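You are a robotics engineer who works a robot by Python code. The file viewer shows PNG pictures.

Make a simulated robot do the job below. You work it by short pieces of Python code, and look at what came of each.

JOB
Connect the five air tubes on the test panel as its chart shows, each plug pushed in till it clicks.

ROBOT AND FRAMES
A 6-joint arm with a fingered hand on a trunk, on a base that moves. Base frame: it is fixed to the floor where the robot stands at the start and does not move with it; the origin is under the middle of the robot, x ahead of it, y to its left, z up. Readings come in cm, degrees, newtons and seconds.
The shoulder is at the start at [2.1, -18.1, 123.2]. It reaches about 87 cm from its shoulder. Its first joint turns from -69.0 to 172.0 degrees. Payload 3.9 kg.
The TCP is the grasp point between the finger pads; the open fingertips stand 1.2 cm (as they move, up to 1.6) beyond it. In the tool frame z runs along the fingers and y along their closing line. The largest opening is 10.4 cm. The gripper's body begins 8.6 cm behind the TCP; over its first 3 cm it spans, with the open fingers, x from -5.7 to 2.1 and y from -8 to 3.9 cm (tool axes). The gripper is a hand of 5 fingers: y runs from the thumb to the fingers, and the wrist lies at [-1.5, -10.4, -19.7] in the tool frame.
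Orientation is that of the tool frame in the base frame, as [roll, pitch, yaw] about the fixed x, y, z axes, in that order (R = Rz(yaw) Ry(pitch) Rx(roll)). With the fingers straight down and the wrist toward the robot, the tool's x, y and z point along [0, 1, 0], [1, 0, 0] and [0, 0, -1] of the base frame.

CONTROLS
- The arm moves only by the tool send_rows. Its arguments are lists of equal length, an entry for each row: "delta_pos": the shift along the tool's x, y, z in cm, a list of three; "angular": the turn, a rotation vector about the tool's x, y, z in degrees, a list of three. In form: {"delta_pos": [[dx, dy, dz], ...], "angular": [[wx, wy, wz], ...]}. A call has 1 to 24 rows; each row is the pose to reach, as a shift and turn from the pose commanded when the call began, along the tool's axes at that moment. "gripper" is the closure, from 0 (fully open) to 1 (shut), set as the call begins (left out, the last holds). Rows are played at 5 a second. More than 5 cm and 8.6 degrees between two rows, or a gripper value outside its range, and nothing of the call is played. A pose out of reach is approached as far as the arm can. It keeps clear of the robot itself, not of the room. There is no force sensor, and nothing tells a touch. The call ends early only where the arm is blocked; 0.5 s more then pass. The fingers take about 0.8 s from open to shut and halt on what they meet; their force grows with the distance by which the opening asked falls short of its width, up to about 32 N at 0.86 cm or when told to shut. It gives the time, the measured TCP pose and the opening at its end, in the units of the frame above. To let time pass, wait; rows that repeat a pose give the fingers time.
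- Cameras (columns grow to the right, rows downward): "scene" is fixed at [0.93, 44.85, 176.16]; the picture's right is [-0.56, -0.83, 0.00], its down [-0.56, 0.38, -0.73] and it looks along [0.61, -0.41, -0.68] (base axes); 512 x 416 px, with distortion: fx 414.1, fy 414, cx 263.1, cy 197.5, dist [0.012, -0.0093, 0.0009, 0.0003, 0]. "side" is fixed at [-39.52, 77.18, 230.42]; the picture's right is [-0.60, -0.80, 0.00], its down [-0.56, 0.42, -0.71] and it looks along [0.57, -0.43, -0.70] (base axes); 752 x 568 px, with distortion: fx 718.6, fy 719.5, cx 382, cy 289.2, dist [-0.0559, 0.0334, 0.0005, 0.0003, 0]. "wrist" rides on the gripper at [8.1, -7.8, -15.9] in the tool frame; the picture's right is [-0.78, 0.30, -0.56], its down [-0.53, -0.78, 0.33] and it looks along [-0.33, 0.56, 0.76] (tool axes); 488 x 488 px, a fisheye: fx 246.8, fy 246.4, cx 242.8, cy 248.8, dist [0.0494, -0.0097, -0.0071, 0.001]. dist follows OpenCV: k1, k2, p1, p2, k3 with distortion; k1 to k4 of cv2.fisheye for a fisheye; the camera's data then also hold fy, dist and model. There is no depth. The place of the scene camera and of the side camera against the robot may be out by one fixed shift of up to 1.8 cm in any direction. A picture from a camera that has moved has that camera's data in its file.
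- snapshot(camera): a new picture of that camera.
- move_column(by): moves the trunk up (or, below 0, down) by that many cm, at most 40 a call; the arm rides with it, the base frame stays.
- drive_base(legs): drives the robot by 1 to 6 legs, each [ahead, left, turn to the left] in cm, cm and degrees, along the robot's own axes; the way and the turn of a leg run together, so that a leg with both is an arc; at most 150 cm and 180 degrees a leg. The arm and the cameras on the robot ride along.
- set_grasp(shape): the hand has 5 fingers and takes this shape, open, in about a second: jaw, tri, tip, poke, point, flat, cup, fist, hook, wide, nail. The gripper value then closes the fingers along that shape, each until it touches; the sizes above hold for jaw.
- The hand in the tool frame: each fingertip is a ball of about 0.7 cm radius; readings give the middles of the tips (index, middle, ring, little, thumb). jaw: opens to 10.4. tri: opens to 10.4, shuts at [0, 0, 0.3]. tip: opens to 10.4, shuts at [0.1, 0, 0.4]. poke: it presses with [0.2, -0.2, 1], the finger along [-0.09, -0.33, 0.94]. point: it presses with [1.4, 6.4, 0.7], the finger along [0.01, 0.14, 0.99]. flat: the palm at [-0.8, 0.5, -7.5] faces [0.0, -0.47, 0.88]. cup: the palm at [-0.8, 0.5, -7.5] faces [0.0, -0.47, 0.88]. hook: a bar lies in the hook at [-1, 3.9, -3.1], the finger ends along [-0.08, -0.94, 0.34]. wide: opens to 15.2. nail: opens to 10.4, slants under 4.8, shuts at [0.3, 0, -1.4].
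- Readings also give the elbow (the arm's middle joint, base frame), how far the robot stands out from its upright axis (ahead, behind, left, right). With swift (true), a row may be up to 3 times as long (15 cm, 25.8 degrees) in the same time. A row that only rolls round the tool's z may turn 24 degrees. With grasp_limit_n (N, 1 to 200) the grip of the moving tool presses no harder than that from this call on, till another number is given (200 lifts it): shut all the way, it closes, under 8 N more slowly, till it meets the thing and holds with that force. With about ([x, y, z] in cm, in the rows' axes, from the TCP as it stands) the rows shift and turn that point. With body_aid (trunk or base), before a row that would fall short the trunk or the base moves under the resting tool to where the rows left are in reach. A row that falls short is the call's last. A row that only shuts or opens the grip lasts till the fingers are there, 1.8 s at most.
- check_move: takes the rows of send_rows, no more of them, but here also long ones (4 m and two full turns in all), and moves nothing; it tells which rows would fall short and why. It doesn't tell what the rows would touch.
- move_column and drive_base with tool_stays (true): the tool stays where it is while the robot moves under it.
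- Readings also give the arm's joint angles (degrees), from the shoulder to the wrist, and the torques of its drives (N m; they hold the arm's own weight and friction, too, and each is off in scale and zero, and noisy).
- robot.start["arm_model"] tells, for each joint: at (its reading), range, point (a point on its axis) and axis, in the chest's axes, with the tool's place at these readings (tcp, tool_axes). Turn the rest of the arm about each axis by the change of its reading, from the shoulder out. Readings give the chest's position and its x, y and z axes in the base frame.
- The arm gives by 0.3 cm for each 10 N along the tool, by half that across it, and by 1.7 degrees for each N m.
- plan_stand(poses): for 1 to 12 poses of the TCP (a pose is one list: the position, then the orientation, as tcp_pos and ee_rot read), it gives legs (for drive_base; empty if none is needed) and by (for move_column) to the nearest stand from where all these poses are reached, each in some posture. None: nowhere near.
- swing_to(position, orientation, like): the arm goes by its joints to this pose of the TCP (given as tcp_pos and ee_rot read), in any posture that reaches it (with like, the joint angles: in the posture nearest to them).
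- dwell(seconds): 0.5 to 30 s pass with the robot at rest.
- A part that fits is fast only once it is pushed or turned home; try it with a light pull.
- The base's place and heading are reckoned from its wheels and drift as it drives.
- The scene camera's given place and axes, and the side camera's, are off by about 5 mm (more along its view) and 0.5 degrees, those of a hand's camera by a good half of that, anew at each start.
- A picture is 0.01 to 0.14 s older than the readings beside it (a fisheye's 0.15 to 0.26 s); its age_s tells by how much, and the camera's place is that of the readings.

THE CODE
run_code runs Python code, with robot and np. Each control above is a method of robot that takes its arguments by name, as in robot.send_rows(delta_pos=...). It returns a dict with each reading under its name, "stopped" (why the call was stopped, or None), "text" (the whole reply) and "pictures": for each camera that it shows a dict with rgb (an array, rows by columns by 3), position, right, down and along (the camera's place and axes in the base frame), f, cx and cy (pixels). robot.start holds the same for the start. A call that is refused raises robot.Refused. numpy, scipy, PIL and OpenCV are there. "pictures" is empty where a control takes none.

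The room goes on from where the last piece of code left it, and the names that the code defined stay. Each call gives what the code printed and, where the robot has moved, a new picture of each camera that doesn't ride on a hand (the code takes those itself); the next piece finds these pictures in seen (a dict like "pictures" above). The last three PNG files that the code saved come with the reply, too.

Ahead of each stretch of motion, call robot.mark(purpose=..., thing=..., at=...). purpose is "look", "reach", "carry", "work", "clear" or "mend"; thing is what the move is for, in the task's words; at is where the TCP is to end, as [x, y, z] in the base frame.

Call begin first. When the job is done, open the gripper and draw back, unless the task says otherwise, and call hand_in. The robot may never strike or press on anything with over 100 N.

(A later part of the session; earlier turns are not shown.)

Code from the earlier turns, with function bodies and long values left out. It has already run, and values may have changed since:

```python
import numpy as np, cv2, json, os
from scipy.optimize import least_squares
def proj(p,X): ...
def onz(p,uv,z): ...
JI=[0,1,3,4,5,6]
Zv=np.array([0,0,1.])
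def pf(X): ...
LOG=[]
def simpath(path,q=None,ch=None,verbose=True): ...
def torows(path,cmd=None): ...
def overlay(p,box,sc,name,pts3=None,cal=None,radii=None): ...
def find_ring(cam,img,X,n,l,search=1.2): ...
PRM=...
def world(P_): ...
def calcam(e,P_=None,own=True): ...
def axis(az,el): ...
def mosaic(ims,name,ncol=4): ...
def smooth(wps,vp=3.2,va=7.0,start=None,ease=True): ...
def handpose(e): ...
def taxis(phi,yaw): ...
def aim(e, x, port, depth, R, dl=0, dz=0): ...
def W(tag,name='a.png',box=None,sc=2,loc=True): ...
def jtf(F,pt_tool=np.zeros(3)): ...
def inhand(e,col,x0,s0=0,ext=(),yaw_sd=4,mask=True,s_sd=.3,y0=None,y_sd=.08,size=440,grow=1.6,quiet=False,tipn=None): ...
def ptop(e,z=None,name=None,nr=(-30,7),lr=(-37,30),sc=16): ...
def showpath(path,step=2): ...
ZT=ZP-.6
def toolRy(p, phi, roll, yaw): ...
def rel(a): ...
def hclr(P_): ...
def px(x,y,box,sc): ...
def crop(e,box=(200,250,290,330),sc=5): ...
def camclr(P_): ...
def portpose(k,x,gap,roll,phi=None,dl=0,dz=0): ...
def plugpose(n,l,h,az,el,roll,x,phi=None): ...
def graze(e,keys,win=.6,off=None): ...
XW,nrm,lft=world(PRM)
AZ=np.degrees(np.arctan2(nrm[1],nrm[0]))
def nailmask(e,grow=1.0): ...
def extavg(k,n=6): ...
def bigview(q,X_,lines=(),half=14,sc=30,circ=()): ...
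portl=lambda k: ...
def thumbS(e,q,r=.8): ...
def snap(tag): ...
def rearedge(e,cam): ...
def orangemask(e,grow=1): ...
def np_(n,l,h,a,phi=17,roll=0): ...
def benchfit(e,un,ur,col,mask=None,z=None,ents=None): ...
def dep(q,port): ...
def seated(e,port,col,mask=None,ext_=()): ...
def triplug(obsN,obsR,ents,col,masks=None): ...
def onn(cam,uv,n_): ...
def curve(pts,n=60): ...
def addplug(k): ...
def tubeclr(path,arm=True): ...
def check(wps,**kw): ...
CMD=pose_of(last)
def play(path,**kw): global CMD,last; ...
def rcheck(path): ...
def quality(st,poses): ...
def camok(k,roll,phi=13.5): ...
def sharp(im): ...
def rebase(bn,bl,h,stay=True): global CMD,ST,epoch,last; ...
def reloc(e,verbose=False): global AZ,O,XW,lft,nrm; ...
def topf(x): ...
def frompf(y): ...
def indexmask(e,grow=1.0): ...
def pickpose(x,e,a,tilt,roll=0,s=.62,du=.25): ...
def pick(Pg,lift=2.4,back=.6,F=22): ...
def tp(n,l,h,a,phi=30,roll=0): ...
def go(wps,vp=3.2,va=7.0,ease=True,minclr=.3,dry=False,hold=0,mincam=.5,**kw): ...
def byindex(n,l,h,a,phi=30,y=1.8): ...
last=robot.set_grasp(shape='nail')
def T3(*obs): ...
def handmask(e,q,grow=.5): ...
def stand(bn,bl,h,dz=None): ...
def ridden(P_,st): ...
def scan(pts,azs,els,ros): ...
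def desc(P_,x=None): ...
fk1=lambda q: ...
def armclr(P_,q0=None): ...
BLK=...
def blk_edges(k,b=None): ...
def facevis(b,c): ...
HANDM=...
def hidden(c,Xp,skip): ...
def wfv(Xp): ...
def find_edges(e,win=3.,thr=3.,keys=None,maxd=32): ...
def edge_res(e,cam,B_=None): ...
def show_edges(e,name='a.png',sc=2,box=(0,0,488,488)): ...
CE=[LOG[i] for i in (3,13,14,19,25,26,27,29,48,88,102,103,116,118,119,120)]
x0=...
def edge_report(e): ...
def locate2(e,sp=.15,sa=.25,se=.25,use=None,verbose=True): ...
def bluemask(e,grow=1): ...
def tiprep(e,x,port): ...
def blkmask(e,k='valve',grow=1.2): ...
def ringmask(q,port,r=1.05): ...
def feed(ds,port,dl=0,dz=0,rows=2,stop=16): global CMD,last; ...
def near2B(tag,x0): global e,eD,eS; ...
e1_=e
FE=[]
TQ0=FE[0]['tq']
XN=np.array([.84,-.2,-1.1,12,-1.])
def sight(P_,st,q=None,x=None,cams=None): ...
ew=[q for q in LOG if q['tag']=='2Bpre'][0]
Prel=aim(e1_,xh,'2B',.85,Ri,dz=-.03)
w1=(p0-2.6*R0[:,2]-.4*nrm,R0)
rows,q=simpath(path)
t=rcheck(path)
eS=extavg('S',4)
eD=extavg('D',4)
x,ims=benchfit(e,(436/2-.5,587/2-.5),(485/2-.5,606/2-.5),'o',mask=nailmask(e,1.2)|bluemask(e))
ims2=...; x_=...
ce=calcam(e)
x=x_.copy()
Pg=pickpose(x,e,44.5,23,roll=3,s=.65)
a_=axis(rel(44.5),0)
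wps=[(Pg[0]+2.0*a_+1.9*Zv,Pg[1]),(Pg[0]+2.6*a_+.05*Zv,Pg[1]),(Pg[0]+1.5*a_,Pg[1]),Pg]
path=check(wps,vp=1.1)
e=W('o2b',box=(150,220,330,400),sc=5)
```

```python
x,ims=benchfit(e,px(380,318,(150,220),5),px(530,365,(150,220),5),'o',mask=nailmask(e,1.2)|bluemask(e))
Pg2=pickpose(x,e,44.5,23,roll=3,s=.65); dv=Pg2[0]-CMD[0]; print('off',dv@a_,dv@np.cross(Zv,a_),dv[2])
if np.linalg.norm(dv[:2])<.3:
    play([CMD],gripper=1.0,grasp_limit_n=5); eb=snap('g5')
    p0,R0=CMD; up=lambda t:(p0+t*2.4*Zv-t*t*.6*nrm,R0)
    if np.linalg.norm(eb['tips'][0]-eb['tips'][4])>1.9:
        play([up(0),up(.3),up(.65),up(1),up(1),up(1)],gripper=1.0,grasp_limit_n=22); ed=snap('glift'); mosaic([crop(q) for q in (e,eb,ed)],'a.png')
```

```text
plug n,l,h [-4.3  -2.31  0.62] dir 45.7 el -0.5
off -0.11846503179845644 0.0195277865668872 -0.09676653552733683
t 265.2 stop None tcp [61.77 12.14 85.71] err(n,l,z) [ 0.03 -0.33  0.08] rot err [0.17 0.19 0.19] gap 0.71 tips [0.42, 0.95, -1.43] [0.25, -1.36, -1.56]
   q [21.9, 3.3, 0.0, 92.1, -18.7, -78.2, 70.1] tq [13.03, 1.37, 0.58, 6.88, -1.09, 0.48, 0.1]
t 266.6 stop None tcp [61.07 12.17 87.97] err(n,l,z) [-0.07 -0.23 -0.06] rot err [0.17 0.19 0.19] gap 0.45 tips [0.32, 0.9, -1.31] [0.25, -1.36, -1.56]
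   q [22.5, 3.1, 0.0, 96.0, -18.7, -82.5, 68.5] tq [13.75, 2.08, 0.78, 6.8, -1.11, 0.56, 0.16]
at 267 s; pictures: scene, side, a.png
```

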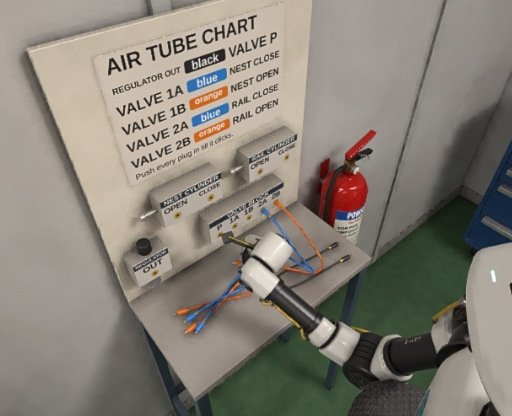

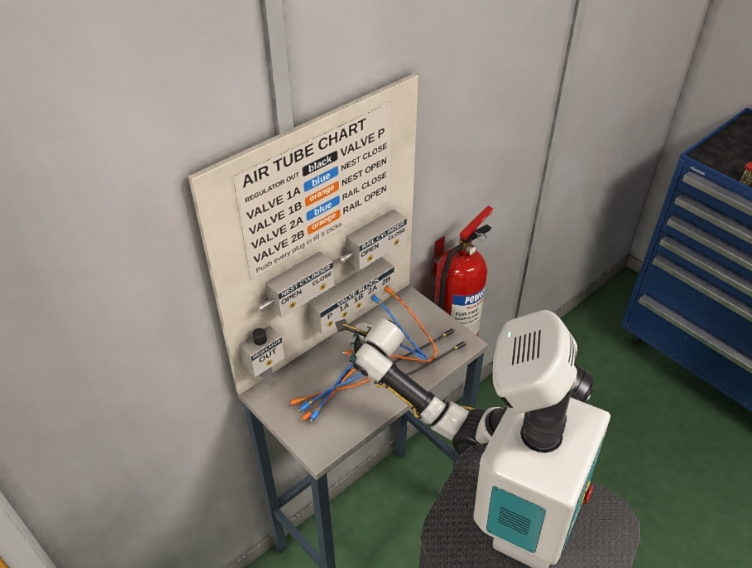

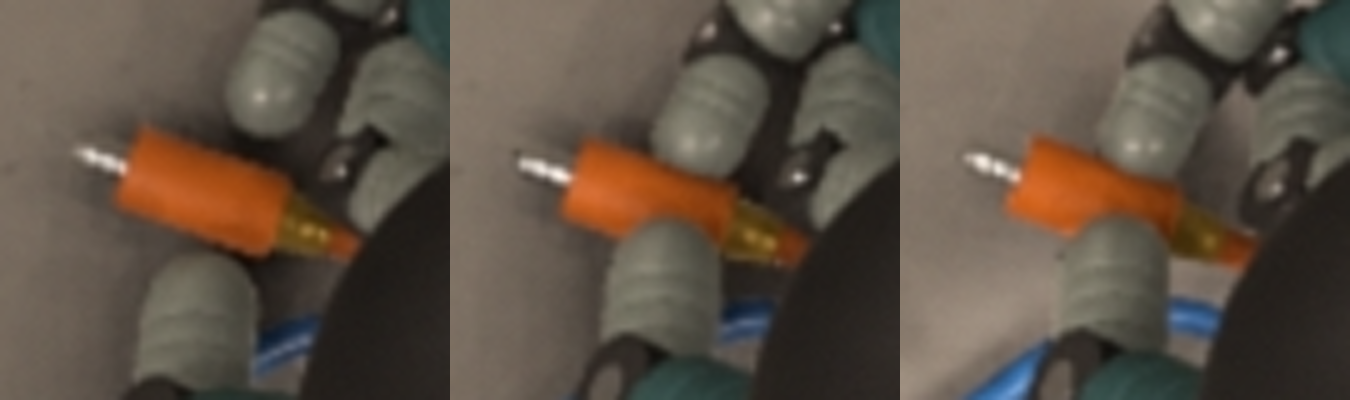

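```python
xh=np.array([.75,-.2,-1.08,19,-1.])
x,ims=inhand(ed,'o',xh,s0=.55,mask=nailmask(ed)|bluemask(ed),yaw_sd=1.5,s_sd=1)
wps=[plugpose(-6,-3,9,38,12,10,xh),plugpose(-6,-5.5,17,24,22,36,xh),plugpose(-5.5,-10,23,10,14,60,xh),portpose('RO',xh,3.0,75)]
path=check(wps,vp=2.4,va=6); showpath(path,2); rcheck(path)
```

```text
glift C [ 0.75 -0.27 -1.  ] phi 21.3 yaw -0.4 s 0.59 off [-0.09 -0.04  0.22] tip [ 2.7  -0.29 -0.24] rms 1.25
q_end [ 34.  61.  98.  89. -93. 142.] err 0.00 armclr 8.8 handclr 2.5 smin 4.9 maxstep 10 margin 15
rows 17 cam ('rail', np.float64(5.38))
cam ('rail', np.float64(5.38)) tubes {'b1up': (2.5, 4, 19), 'b1lo': (2.7, 0, 19), 'o1up': (7.4, 5, 19)}
q_end [ 34.  61.  98.  89. -93. 142.] err 0.00 armclr 8.8 handclr 2.5 smin 4.9 maxstep 10 margin 15
0 [-5.12 -2.5  88.64] [ 23.   3.  97. -18. -83.  70.] arm 8.8 hand 2.9 self 10.3 tool z [ 0.22  0.34 -0.91]
2 [-5.74 -3.03 92.6 ] [ 23.   7. 104. -12. -90.  76.] arm 10.5 hand 2.8 self 11.0 tool z [ 0.25  0.44 -0.86]
4 [-5.96 -3.8  96.44] [ 25.  14. 110.   2. -97.  87.] arm 11.4 hand 3.3 self 12.0 tool z [ 0.24  0.58 -0.78]
6 [-5.99 -4.63 99.98] [  25.   25.  114.   21. -100.  102.] arm 13.2 hand 3.6 self 13.2 tool z [ 0.24  0.71 -0.66]
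8 [ -5.93  -5.97 103.29] [ 26.  37. 115.  40. -97. 117.] arm 12.8 hand 3.8 self 14.3 tool z [ 0.22  0.8  -0.55]
10 [ -5.77  -7.93 106.3 ] [ 27.  49. 112.  59. -94. 128.] arm 11.7 hand 4.1 self 15.0 tool z [ 0.2   0.87 -0.45]
12 [ -5.6   -9.84 108.74] [ 30.  56. 107.  74. -91. 134.] arm 11.0 hand 5.0 self 15.4 tool z [ 0.19  0.91 -0.36]
14 [ -5.41 -11.65 110.18] [ 32.  60. 101.  85. -92. 140.] arm 10.2 hand 5.0 self 15.6 tool z [ 0.21  0.93 -0.29]
16 [ -5.31 -12.56 110.89] [ 34.  61.  98.  89. -93. 142.] arm 10.0 hand 4.6 self 15.7 tool z [ 0.23  0.94 -0.25]
check: every row is in reach | fingertips at the last pose, as now bent (base frame): [[61.9, 0.5, 110.3], [59.7, -3.3, 112.4], [57.9, -3.5, 112.8], [56.6, -3.7, 112.8], [61.8, 0.9, 112.5]]
at 267 s; pictures: scene, side
```

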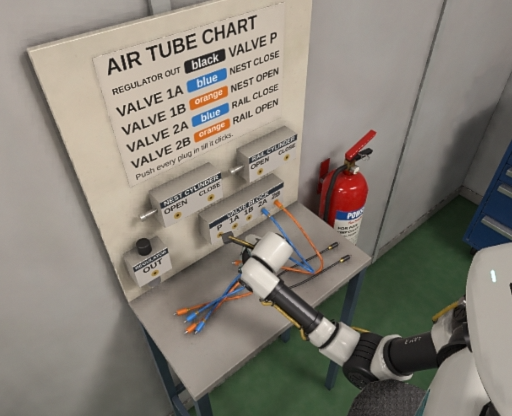

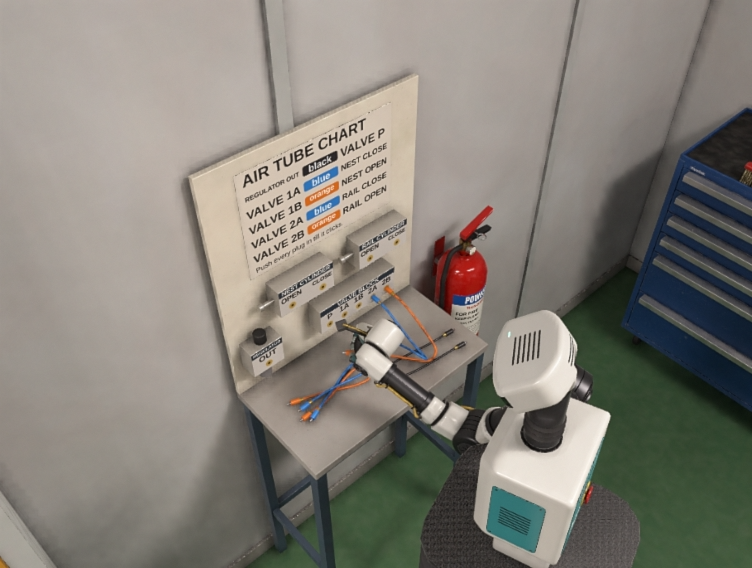

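```python
robot.mark(purpose='carry',thing='orange tube plug to RAIL OPEN',at=[float(v) for v in wps[-1][0]])
go(wps,vp=2.4,va=6,hold=2)
BLK['rail']=np.array([-25.98,-10.2,109.55,117.28]); BLK['nest']=np.array([-2.0,13.75,109.55,117.28]); BLK['reg']=np.array([15.2,22.4,95.56,103.3])
e=snap('ROpre'); eS=extavg('S',6); eD=extavg('D',6)
overlay(eS,(180,100,400,320),4.5,'b.png'); overlay(e,(0,0,488,488),2,'a.png',pts3=np.array([XW[k] for k in XW]),cal=calcam(e))
```

```text
q_end [ 34.  61.  98.  89. -93. 142.] err 0.00 armclr 8.8 handclr 2.5 smin 4.9 maxstep 10 margin 15
rows 19 cam ('rail', np.float64(5.38))
t 270.6 stop None tcp [ 61.96   1.96 110.84] err(n,l,z) [ 0.08 -0.38 -0.05] rot err [ 0.07 -0.12 -0.01] gap 0.45 tips [0.47, 0.99, -1.22] [0.16, -1.24, -1.53]
   q [33.4, 61.5, 0.0, 98.9, 89.5, -92.8, 142.8] tq [11.57, 11.44, 0.6, 2.89, -0.31, 0.43, 0.05]
at 271 s; pictures: scene, side, b.png, a.png
```

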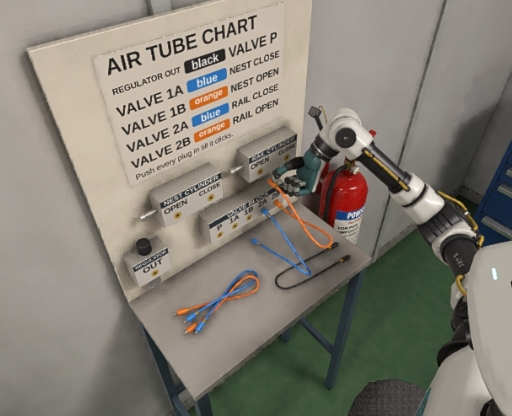

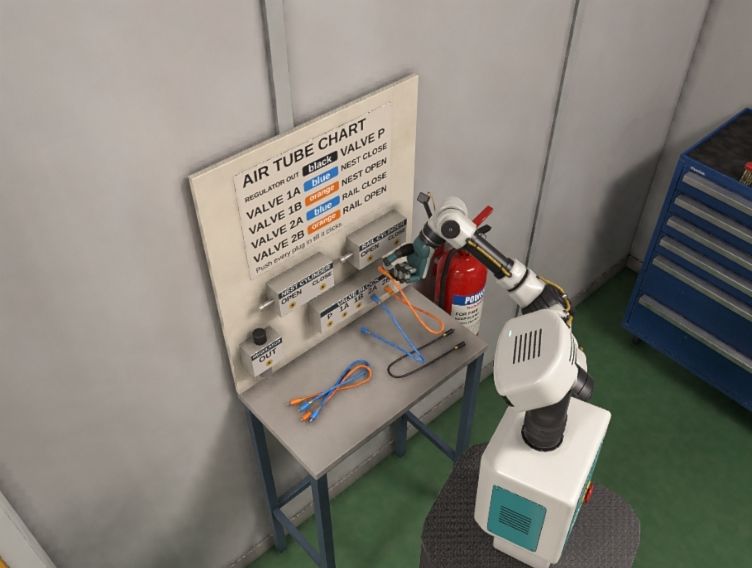

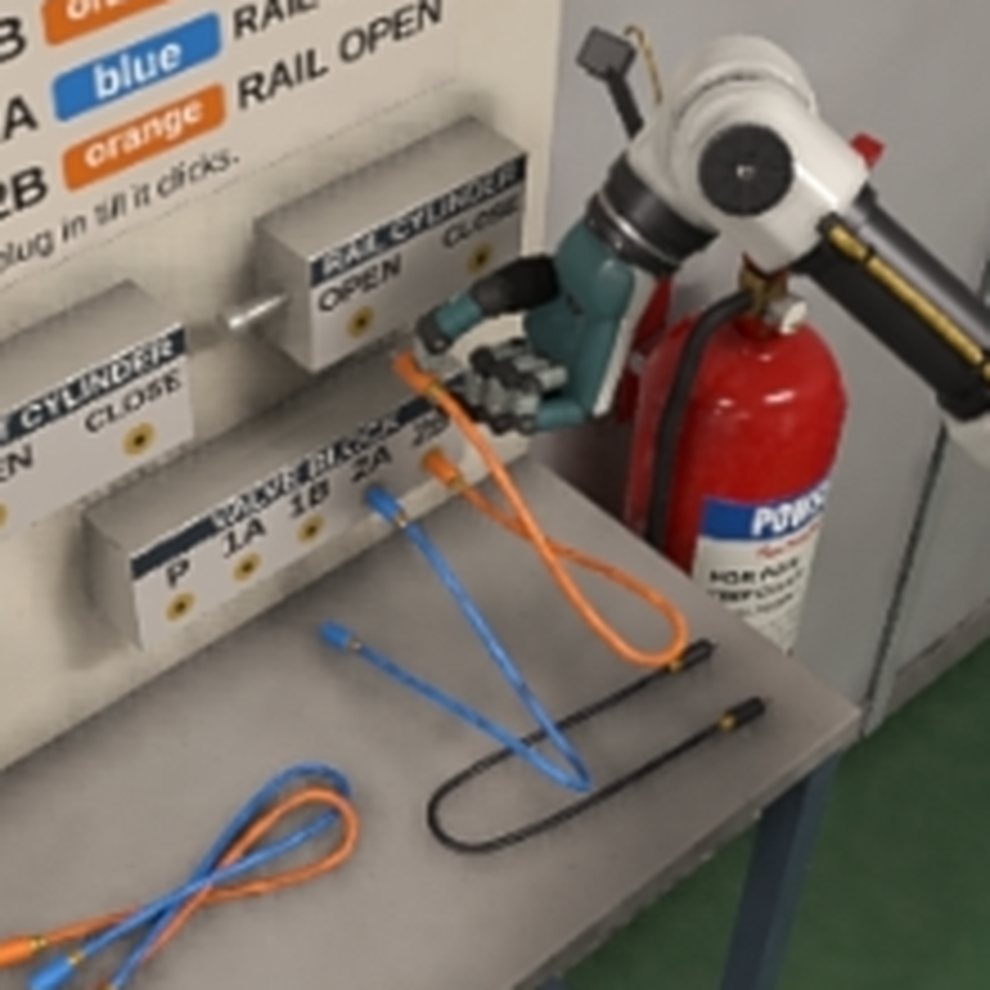

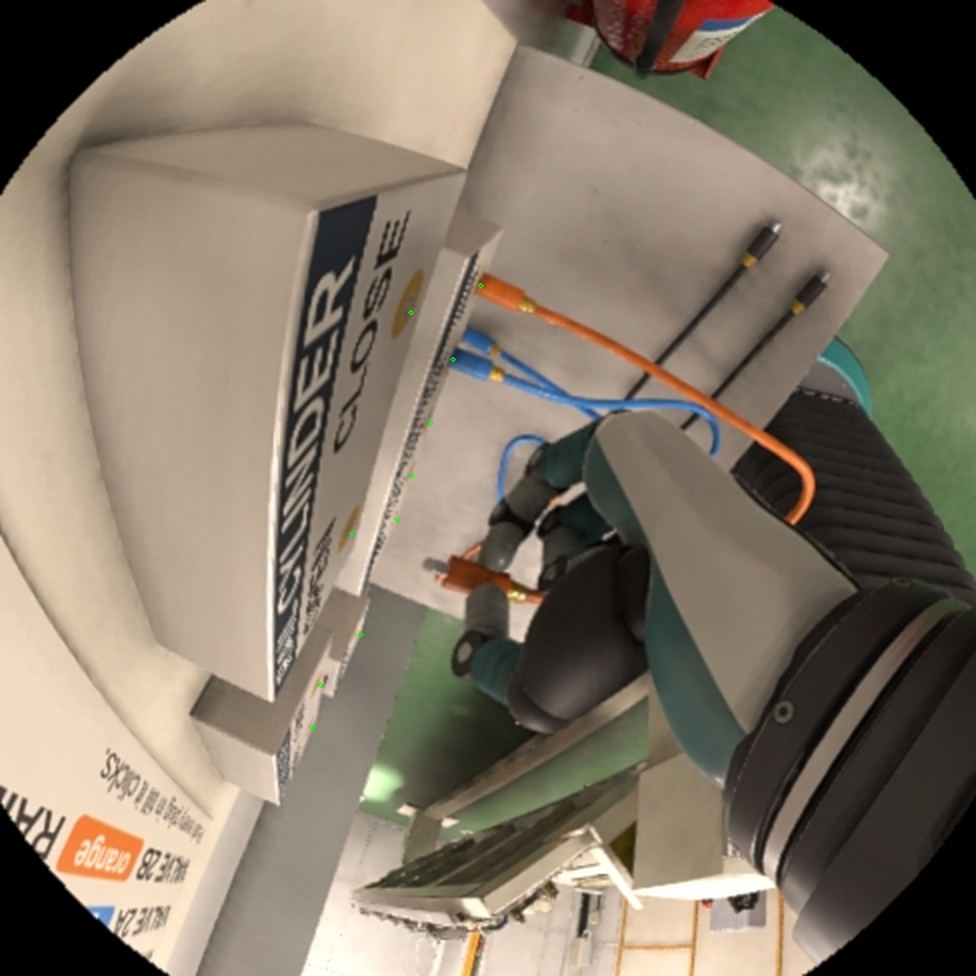

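```python
PRM[f"p{e['i']}"]=np.array([-.05,.35,-.1,0,0,0])
e['rings']=graze(e,['RC','RO']); e['edges']=[]; locate2(e); e['rings']=graze(e,['RC','RO']); locate2(e)
find_edges(e,3,keys=['rail','valve']); edge_report(e); show_edges(e,'b.png')
hp_,hR=handpose(e)
for q in (eS,eD): q['mask']=thumbS(e,q,.9)|ringmask(q,'RO')
overlay(e,(200,255,290,325),10,'c.png')
mo=nailmask(e)|bluemask(e); x=xh.copy()
for i in range(2): x,ims=inhand(e,'o',x,s0=.55,mask=mo,ext=[eS,eD],yaw_sd=15,s_sd=1)
tiprep(e,x,'RO'); mosaic(ims,'a.png')
```

```text
RC [-2.64  1.1 ] 5824 | RO [-2.24  0.32] 2576 | 
locate2 ['RC', 'RO'] corr [-0.11  0.24 -0.11 -0.08  0.05  0.26] hand-cmd(n,l,z) [-0.09 -0.15 -0.17] [-0.01 -0.06  0.26]
RC [ 0.01 -0.  ] 5824 | RO [-0. -0.] 2578 | 
locate2 ['RC', 'RO'] corr [-0.11  0.24 -0.11 -0.08  0.05  0.26] hand-cmd(n,l,z) [-0.09 -0.15 -0.17] [-0.01 -0.06  0.25]
ROpre {'railFR': (12, 0.75), 'railRB': (8, -1.1), 'railRT': (3, -0.7), 'railFL': (13, -0.1), 'railLT': (8, 1.0), 'railFB': (30, 0.3), 'railFT': (30, 0.3), 'valveFR': (14, 0.1), 'valveRB': (3, -0.2), 'valveRT': (1, 0.7), 'valveFB': (17, -0.1), 'valveFT': (38, -0.2)}
ROpre C [ 0.63 -0.14 -0.7 ] phi 14.3 yaw -6.8 s 0.47 off [-0.14  0.04  0.56] tip [ 2.65 -0.39 -0.18] rms 1.31
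ROpre C [ 0.63 -0.14 -0.7 ] phi 14.3 yaw -6.8 s 0.47 off [-0.14  0.04  0.56] tip [ 2.65 -0.39 -0.18] rms 1.31
tip-port [-3.09  0.12 -0.08] dir left -2.8 up 6.9 deg
at 271 s; pictures: b.png, c.png, a.png
```

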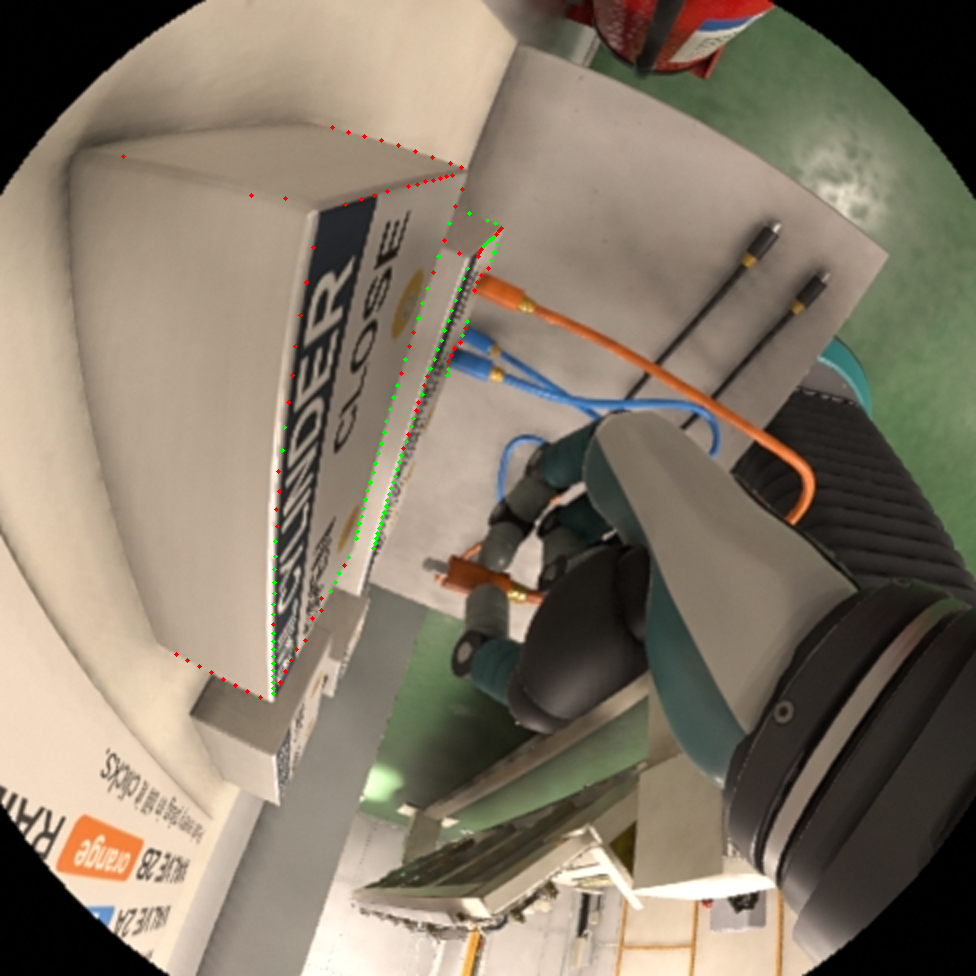

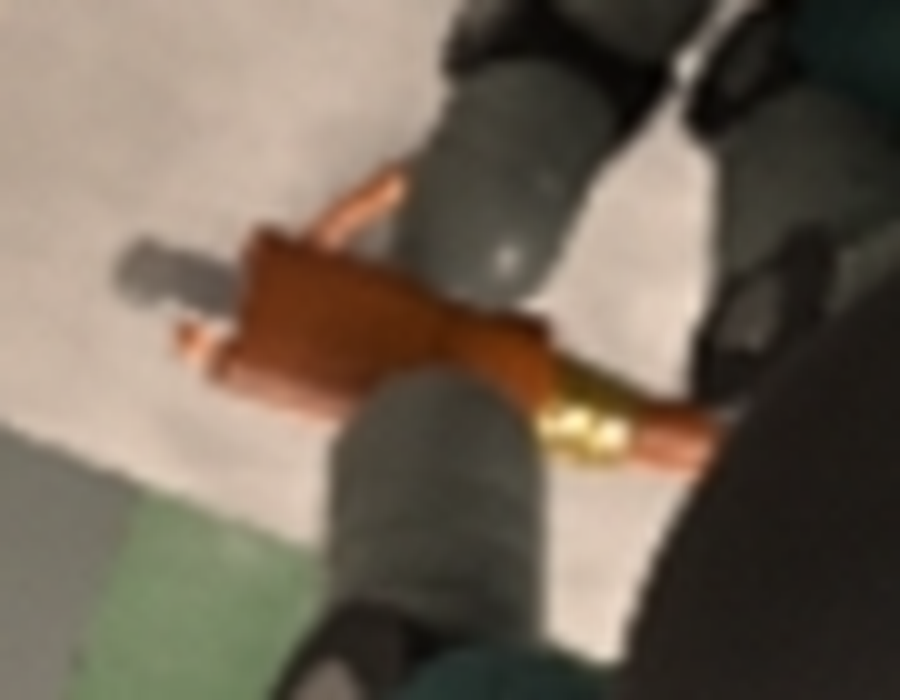

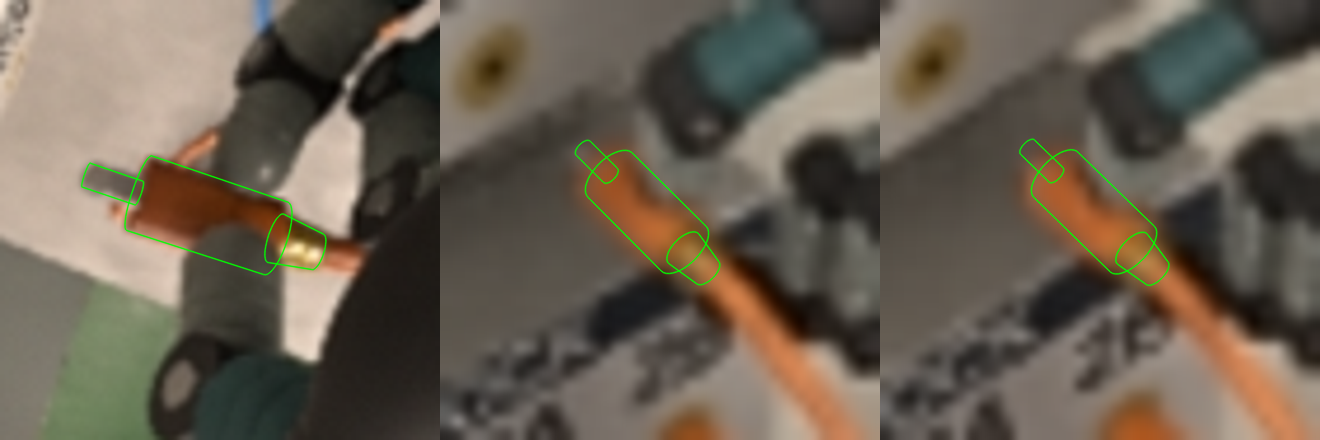

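```python
for win in (3,2,1.2):
    for q in CE: find_edges(q,win,maxd=45,keys=['rail','nest','reg'])
    ks=['rail','nest','reg']; cams=[calcam(q) for q in CE]
    def rs(x): B_=dict(BLK); B_.update({k:x[4*i:4*i+4] for i,k in enumerate(ks)}); return np.r_[np.concatenate([edge_res(q,c_,B_) for q,c_ in zip(CE,cams)])/.2,(x-x0)/.2]
    x0=np.concatenate([BLK[k] for k in ks]); f=least_squares(rs,x0,loss='cauchy')
    for i,k in enumerate(ks): BLK[k]=f.x[4*i:4*i+4]
print(BLK)
for q in CE: edge_report(q)
find_edges(e,2.5,keys=['rail','valve']); edge_report(e); locate2(e,se=.4,sp=.25); edge_report(e)
for i in range(2): x,ims=inhand(e,'o',x,s0=.55,mask=mo,ext=[eS,eD],yaw_sd=15,s_sd=1)
tiprep(e,x,'RO')
```

```text
{'valve': array([-22.02,   2.82,  95.58, 103.34]), 'reg': array([ 14.41,  22.23,  95.54, 103.27]), 'nest': array([ -1.98,  13.82, 109.56, 117.3 ]), 'rail': array([-26.  , -10.14, 109.57, 117.27])}
swing {'railFR': (7, 0.92), 'railRB': (8, 0.6), 'railFB': (8, -0.09), 'nestFR': (14, 0.07), 'nestRT': (5, -0.43), 'nestFL': (13, -0.33), 'nestLB': (5, -0.4), 'nestFB': (30, 0.11), 'nestFT': (25, 0.03), 'regFR': (14, 0.26), 'regRB': (8, -0.39), 'regRT': (7, 0.05), 'regFL': (1, -0.41), 'regLT': (4, -0.62), 'regFB': (14, -0.2), 'regFT': (13, 0.06)}
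near_2A {'railRB': (7, 0.73), 'railFB': (8, 0.31), 'nestFR': (13, -0.68), 'nestRB': (4, 0.09), 'nestRT': (7, 0.37), 'nestFL': (7, -0.11), 'nestLB': (8, -0.7), 'nestFB': (30, 0.01), 'nestFT': (30, -0.03), 'regFR': (14, -0.1), 'regRB': (8, -0.45), 'regRT': (3, 0.01), 'regFB': (5, -0.1), 'regFT': (4, 0.34)}
in_2A {'railRB': (6, 0.73), 'railFL': (3, -0.79), 'railFB': (7, 0.41), 'nestFR': (13, -0.68), 'nestRB': (5, -0.11), 'nestRT': (7, 0.46), 'nestFL': (13, -0.11), 'nestLB': (8, -0.75), 'nestFB': (30, -0.04), 'nestFT': (30, -0.18), 'regFR': (14, -0.05), 'regRB': (8, -0.4), 'regRT': (3, 0.11), 'regFB': (6, -0.05), 'regFT': (5, 0.29)}
pre_2A_A {'railFR': (8, 0.06), 'railFL': (9, 0.02), 'railFB': (30, -0.12)}
near_2A_3 {'railFR': (9, 0.01), 'railFL': (9, 0.02), 'railFB': (27, -0.02)}
near_2A_4 {'railFR': (11, 0.01), 'railFL': (10, -0.08), 'railFB': (29, -0.11)}
in_2A_4 {'railFR': (10, 0.16), 'railFL': (10, -0.18), 'railFB': (27, -0.02)}
nail {'railFR': (10, 0.17), 'railFL': (4, -0.14), 'railFB': (28, 0.26)}
pre2A_n {'railFL': (4, 0.35), 'railFB': (18, -0.02), 'nestFR': (7, -0.1), 'nestRB': (5, 0.49), 'nestFL': (12, 0.3), 'nestLB': (7, -0.61), 'regFR': (8, -0.55), 'regRT': (8, 0.16)}
pre2A_2 {'railFL': (4, 0.25), 'railFB': (18, 0.03), 'nestFR': (7, -0.1), 'nestRB': (1, 0.29), 'nestFL': (12, 0.3), 'nestLB': (7, -0.81), 'regFR': (10, -0.45), 'regRT': (5, 0.01)}
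pre_b1n {'railFR': (10, -0.04), 'railFL': (11, 0.11), 'railFB': (25, -0.13), 'nestFR': (3, 0.67), 'nestFB': (2, -0.43)}
ep3 {'railFR': (10, 0.11), 'railFL': (11, 0.21), 'railFB': (30, -0.21), 'nestFR': (1, 1.07), 'nestFB': (2, -0.08)}
o1up {'railFL': (12, 0.2), 'railLT': (8, 0.26), 'railFT': (7, -0.1), 'nestFR': (13, 0.01), 'nestRT': (8, -0.17), 'nestFL': (14, 0.02), 'nestLB': (6, 0.12), 'nestLT': (8, 0.38), 'nestFB': (30, -0.1), 'nestFT': (30, 0.02), 'regFR': (9, 0.61), 'regRT': (8, -0.37), 'regFL': (3, -0.03), 'regLT': (1, 0.15), 'regFB': (8, -0.2), 'regFT': (14, -0.38)}
o1rode {'railFR': (6, 0.72), 'railRT': (8, -0.13), 'railFL': (13, 0.7), 'railLB': (8, 0.36), 'railFB': (7, 0.14), 'railFT': (30, 0.01), 'nestFR': (14, 0.12), 'nestRB': (6, -0.78), 'nestRT': (7, 0.11), 'nestFB': (17, 0.01), 'nestFT': (13, 0.13)}
o1rode2 {'railFR': (5, 0.82), 'railRT': (8, -0.03), 'railFL': (12, 0.5), 'railLB': (8, 0.21), 'railLT': (1, 1.01), 'railFB': (6, -0.06), 'railFT': (30, 0.01), 'nestFR': (14, -0.03), 'nestRB': (6, -0.73), 'nestRT': (8, -0.09), 'nestFB': (17, 0.01), 'nestFT': (13, 0.03)}
o1hang {'railRT': (2, -0.48), 'railFL': (13, 0.2), 'railLB': (6, 0.57), 'railLT': (8, 0.61), 'railFB': (19, 0.32), 'railFT': (25, -0.1), 'nestFR': (11, 0.52), 'nestRT': (6, 0.03), 'nestFT': (3, 0.32)}
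ROpre {'railFR': (12, 1.2), 'railRB': (8, -0.75), 'railRT': (7, -2.0), 'railFL': (13, -0.2), 'railLT': (8, 0.8), 'railFB': (30, 0.3), 'railFT': (30, 0.3), 'valveFR': (14, 0.1), 'valveRB': (3, -0.2), 'valveRT': (1, 0.7), 'valveFB': (18, 0.0), 'valveFT': (38, -0.2)}
locate2 ['RC', 'RO'] corr [-0.08  0.24 -0.14 -0.01  0.14  0.31] hand-cmd(n,l,z) [-0.09 -0.14 -0.17] [0.06 0.02 0.31]
ROpre {'railFR': (12, 1.21), 'railRB': (8, -0.51), 'railRT': (7, -2.09), 'railFL': (13, -0.16), 'railLT': (8, 0.65), 'railFB': (30, 0.34), 'railFT': (30, 0.24), 'valveFR': (14, 0.3), 'valveRB': (3, 0.06), 'valveRT': (1, 0.89), 'valveFB': (18, 0.16), 'valveFT': (38, -0.06)}
ROpre C [ 0.64 -0.15 -0.71] phi 14.1 yaw -7.0 s 0.48 off [-0.14  0.03  0.55] tip [ 2.66 -0.41 -0.2 ] rms 1.31
ROpre C [ 0.64 -0.15 -0.7 ] phi 14.1 yaw -7.0 s 0.48 off [-0.14  0.03  0.56] tip [ 2.66 -0.41 -0.2 ] rms 1.31
tip-port [-3.08  0.12 -0.07] dir left -2.9 up 7.1 deg
at 271 s; pictures: none, as the robot has not moved
```

```python
for q in (eS,eD):
    cam=calcam(q); X_,n_,l_=world(PRM)
    for k in ('RO','RC','NC','NO','1B','1A','P','OUT'):
        f=find_ring(cam,q['rgb'],X_[k],n_,l_,1.0)
        if f: print(q['tag'],k,(f[0]-proj(cam,X_[k])[0]).round(2),end=' | ')
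    print()
xs=x.copy()
for i in range(2): xs,ims=inhand(e,'o',xs,s0=.55,mask=mo,yaw_sd=15,s_sd=1)
```

```text
S NC [ 0.01 -0.04] | S NO [0.01 0.11] | S 1B [-0.05 -0.13] | S 1A [ 0.01 -0.01] | S P [-0.   -0.08] | S OUT [-0.05  0.04] | 
D NC [-0.03 -0.04] | D NO [-0.04  0.08] | D 1A [-0.11 -0.14] | D P [-0.1   0.01] | D OUT [ 0.04 -0.01] | 
ROpre C [ 0.67 -0.17 -0.75] phi 15.6 yaw -6.2 s 0.51 off [-0.14  0.01  0.49] tip [ 2.68 -0.4  -0.19] rms 1.39
ROpre C [ 0.69 -0.2  -0.8 ] phi 15.0 yaw -6.5 s 0.52 off [-0.12 -0.01  0.45] tip [ 2.7  -0.44 -0.26] rms 1.39
at 271 s; pictures: none, as the robot has not moved
```

```python
xh=x.copy(); port='RO'
def pivot(x,phi,yaw,s=.5): return np.r_[x[:3]-s*taxis(*x[3:5])+s*taxis(phi,yaw),phi,yaw]
for ro in (65,75,85):
  for ph,ya in ((14,-7),(15,-5.5),(16.5,-4),(17.5,-3.5),(19,-3)):
    xx=pivot(xh,ph,ya); R_=toolRy(nrm,ph,ro,ya); print(ro,ph,ya,[camclr(aim(e,xx,port,d,R_)) for d in (-.4,.3,1.15)])
hclr(aim(e,xx,port,1.15,toolRy(nrm,19,75,-3)))
```

```text
65 14 -7 [('panel', np.float64(0.43)), ('panel', np.float64(-0.27)), ('panel', np.float64(-1.12))]
65 15 -5.5 [('panel', np.float64(0.94)), ('panel', np.float64(0.24)), ('panel', np.float64(-0.61))]
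65 16.5 -4 [('panel', np.float64(1.63)), ('panel', np.float64(0.93)), ('panel', np.float64(0.08))]
65 17.5 -3.5 [('panel', np.float64(2.03)), ('panel', np.float64(1.33)), ('panel', np.float64(0.48))]
65 19 -3 [('panel', np.float64(2.59)), ('panel', np.float64(1.89)), ('panel', np.float64(1.04))]
75 14 -7 [('panel', np.float64(0.43)), ('panel', np.float64(-0.27)), ('panel', np.float64(-1.12))]
75 15 -5.5 [('panel', np.float64(0.94)), ('panel', np.float64(0.24)), ('panel', np.float64(-0.61))]
75 16.5 -4 [('panel', np.float64(1.63)), ('panel', np.float64(0.93)), ('panel', np.float64(0.08))]
75 17.5 -3.5 [('panel', np.float64(2.03)), ('panel', np.float64(1.33)), ('panel', np.float64(0.48))]
75 19 -3 [('panel', np.float64(2.59)), ('panel', np.float64(1.89)), ('panel', np.float64(1.04))]
85 14 -7 [('panel', np.float64(0.43)), ('panel', np.float64(-0.27)), ('panel', np.float64(-1.12))]
85 15 -5.5 [('panel', np.float64(0.94)), ('panel', np.float64(0.24)), ('panel', np.float64(-0.61))]
85 16.5 -4 [('panel', np.float64(1.63)), ('panel', np.float64(0.93)), ('panel', np.float64(0.08))]
85 17.5 -3.5 [('panel', np.float64(2.03)), ('panel', np.float64(1.33)), ('panel', np.float64(0.48))]
85 19 -3 [('panel', np.float64(2.59)), ('panel', np.float64(1.89)), ('panel', np.float64(1.04))]
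panel 0 1.36 [  1.89 -28.6  123.94]
rail 11 0.22 [ -1.22 -13.55 115.93]
at 271 s; pictures: none, as the robot has not moved
```

```python
Ri=toolRy(nrm,15,75,-5.5); P_=aim(e,xh,port,-.5,Ri); e1_=e
robot.mark(purpose='carry',thing='orange tube plug to RAIL OPEN',at=[float(v) for v in P_[0]])
go([P_],vp=1.2,hold=2)
def near(tag,x0,port,col,keys,rings=(),extra=None,use=None):
    global e,eS,eD,mo
    e=snap(tag); eS=extavg('S',6); eD=extavg('D',6); e['rings']={}; e['edges']=[]
    PRM[f"p{e['i']}"]=PRM[f"p{e1_['i']}"].copy()
    if rings: e['rings']=graze(e,rings)
    for win in (2.5,1.8): find_edges(e,win,keys=keys); locate2(e,se=.35,sp=.25,use=use,verbose=win<2)
    edge_report(e)
    for q in (eS,eD): q['mask']=thumbS(e,q,.9)|ringmask(q,port)
    blk={'R':'rail','N':'nest','O':'reg'}.get(port[0],'valve')
    mo=nailmask(e)
    if pf(calcam(e)['position'])[0]>-.3: mo=mo|blkmask(e,blk)
    if col!='b': mo=mo|bluemask(e)
    if col!='o': mo=mo|orangemask(e)
    if extra is not None: mo=mo|extra
    x=x0.copy()
    for i in range(2): x,ims=inhand(e,col,x,s0=.55,mask=mo,ext=[eS,eD],yaw_sd=15,s_sd=1)
    tiprep(e,x,port); mosaic(ims,'a.png'); return x
x=near('ROnear',xh,'RO','o',['rail','valve']); show_edges(e,'b.png')
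```

```text
q_end [  48.   49.   84.   80. -110.  137.] err 0.00 armclr 7.2 handclr 1.4 smin 5.1 maxstep 6 margin 5
rows 7 cam ('panel', np.float64(1.04))
t 272.7 stop None tcp [ 64.33   2.1  111.02] err(n,l,z) [-0.04 -0.25 -0.17] rot err [ 0.24 -0.24 -0.25] gap 0.53 tips [0.45, 0.94, -1.28] [0.27, -1.21, -1.59]
   q [47.4, 50.2, 0.0, 85.2, 81.0, -108.6, 137.8] tq [13.3, 9.29, 0.61, 5.0, -0.21, 0.46, 0.18]
locate2 [] corr [-0.07  0.22 -0.04 -0.18  0.15  0.  ] hand-cmd(n,l,z) [-0.12 -0.05 -0.25] [ 0.06 -0.09 -0.25]
ROnear {'railFR': (14, -0.12), 'railRB': (8, -0.01), 'railRT': (3, 0.0), 'railLT': (8, 0.01), 'railFT': (21, 0.1)}
ROnear C [ 0.63 -0.31 -0.75] phi 13.9 yaw -7.6 s 0.45 off [-0.16 -0.12  0.58] tip [ 2.65 -0.59 -0.25] rms 1.49
ROnear C [ 0.63 -0.31 -0.75] phi 13.9 yaw -7.6 s 0.45 off [-0.16 -0.12  0.58] tip [ 2.65 -0.59 -0.25] rms 1.49
tip-port [-0.55  0.07  0.12] dir left -0.7 up 2.5 deg
at 273 s; pictures: scene, side, a.png, b.png
```

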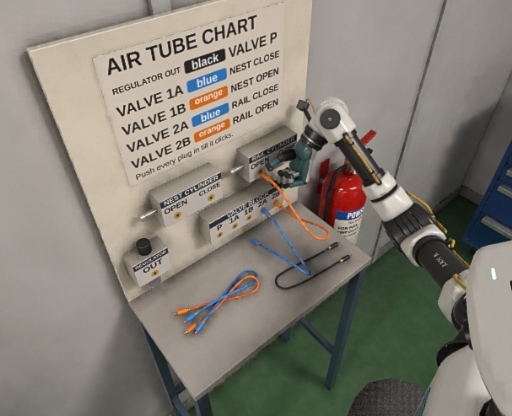

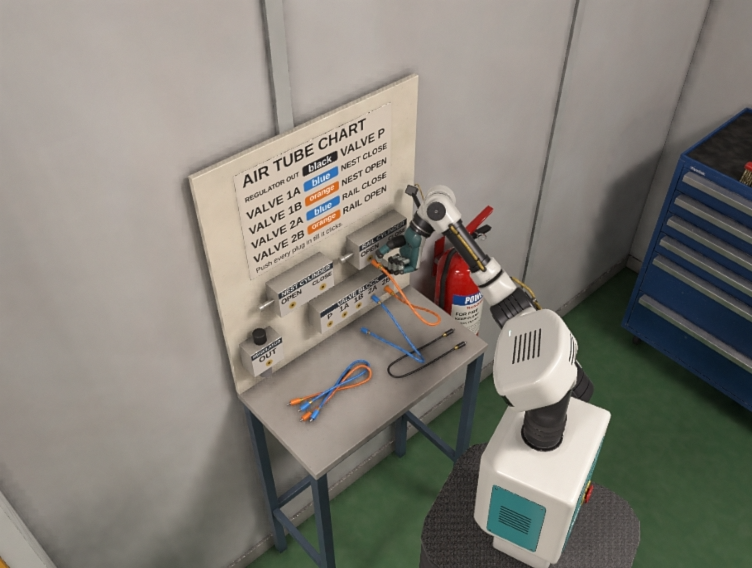

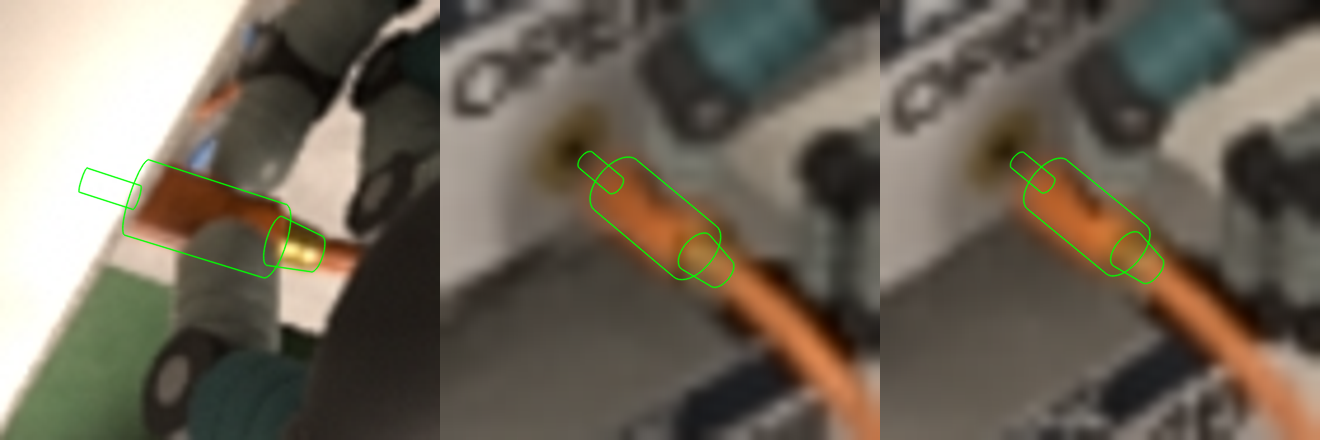

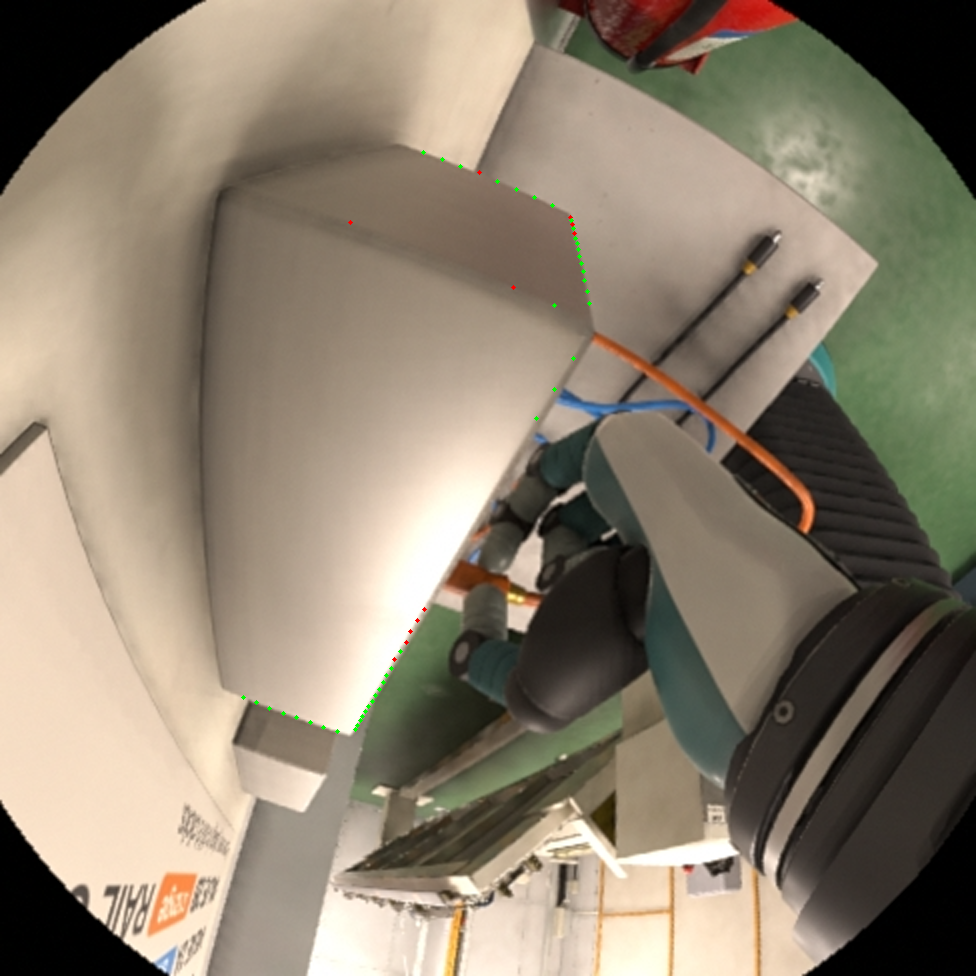

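```python
xh0=x.copy(); e1_=e; ROLL=76
def feedpose(d,port,a0,a1,dl=0,dz=0):
    t=np.clip((d-.4)/.7,0,1); ph,ya=np.array(a0)*(1-t)+np.array(a1)*t
    xx=pivot(xh0,xh0[3]+t*(a1[0]-xh0[3]),xh0[4]+t*(a1[1]-xh0[4]))
    return aim(e1_,xx,port,d,toolRy(nrm,ph,ROLL,ya),dl,dz)
def feed(ds,port,a0,a1,dl=0,dz=0,rows=2,stop=16,cam=-.35):
    global last,CMD
    for d in ds:
        P_=feedpose(d,port,a0,a1,dl,dz); assert camclr(P_)[1]>cam,camclr(P_)
        last=robot.send_rows(**torows([P_]*rows)); CMD=(P_[0].copy(),P_[1].copy()); q=snap(f'{port}_{d}'); FE.append(q)
        J=jtf(-nrm); dt=(q['tq']-TQ0)[JI]; k=np.argmax(np.abs(J[3:]))+3; F_=-dt[k]/J[k]
        print('d %.2f'%d,'hand',dep(q,port).round(2),'dtq',dt.round(2),'F %.1f'%F_,'tips',q['tips'][0],q['tips'][4],last['stopped'])
        if last['stopped'] or F_>stop or 'out of reach' in last['text']: return False
    return True
a0,a1=(15,-6),(17.3,-4); xh=xh0
path=[feedpose(d,port,a0,a1) for d in (-.2,.1,.4,.7,1,1.3,1.6,1.8)]; rows,q=simpath(path); print(rows[:,4].round(0),[camclr(p_)[1] for p_ in path],jtf(-nrm))
assert rows[:,11].min()>1
robot.mark(purpose='work',thing='orange tube plug into RAIL OPEN',at=[float(v) for v in path[4][0]])
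FE=[]; TQ0=e['tq']; feed([-.2],port,a0,a1); TQ0=FE[0]['tq']
ok=feed([.1,.4,.7],port,a0,a1,stop=8.5)
eS=extavg('S',6); mosaic([cv2.resize(bigview(eS,XW[port]-1.5*nrm,portl(port),half=14,sc=22),(616,616))],'a.png')
```

```text
q_end [  51.   46.   79.   75. -108.  134.] err 0.00 armclr 6.1 handclr -0.6 smin 5.8 maxstep 3 margin 5
[-110. -110. -110. -109. -108. -107. -108. -108.] [np.float64(0.63), np.float64(0.33), np.float64(0.03), np.float64(0.16), np.float64(0.3), np.float64(0.14), np.float64(-0.16), np.float64(-0.36)] [-0.12  0.01  0.08  0.1  -0.17 -0.03]
d -0.20 hand [-0.29 -0.06  0.1 ] dtq [ 0.18  0.49 -0.09  0.21  0.07 -0.04] F 0.4 tips [ 0.45  0.78 -1.31] [ 0.27 -1.21 -1.59] None
d 0.10 hand [ 0.04 -0.02 -0.04] dtq [ 1.76 -0.86 -0.29 -0.32  0.62 -0.02] F 3.5 tips [ 0.6   0.81 -1.25] [ 0.42 -1.19 -1.5 ] None
d 0.40 hand [ 0.48 -0.08  0.2 ] dtq [ 0.1  -0.7   0.15 -0.02 -0.19  0.01] F -1.1 tips [ 0.43  0.48 -1.3 ] [ 0.37 -0.76 -1.48] None
d 0.70 hand [ 0.84 -0.05  0.15] dtq [ 0.5  -0.48 -0.38 -0.07 -0.1  -0.05] F -0.6 tips [ 0.44  0.29 -1.44] [ 0.18 -0.56 -1.49] None
at 277 s; pictures: scene, side, a.png
```

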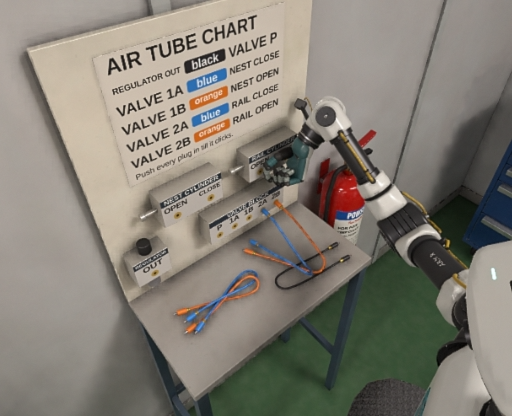

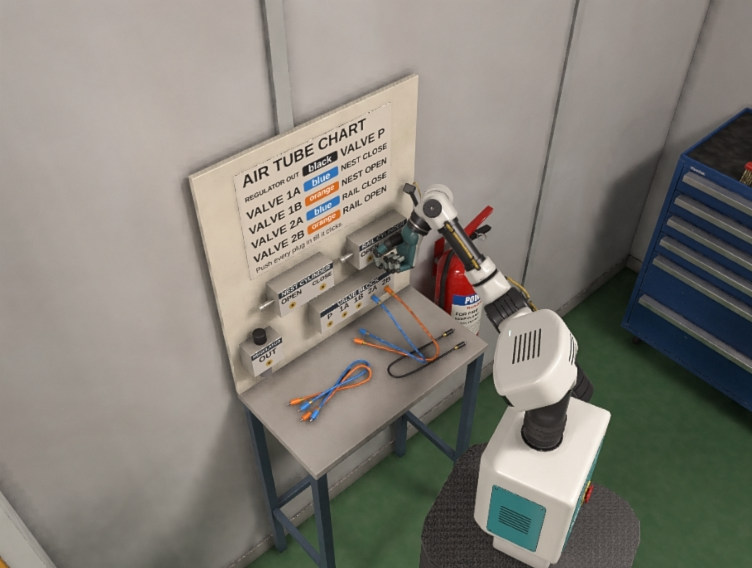

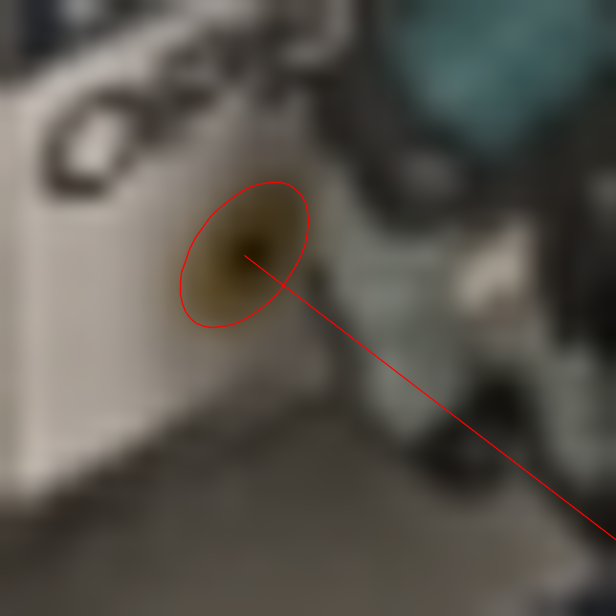

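```python
MISHAP=['o2 slipped at RO t=276, fell 25 cm on bench']
eS=extavg('S',8); eD=extavg('D',8)
overlay(eS,(230,190,350,300),9,'a.png'); overlay(eD,(340,280,460,390),9,'b.png'); ptop(eS,nr=(-26,5),lr=(-33,5),sc=28,name='c.png')
```

```text
at 277 s; pictures: a.png, b.png, c.png
```

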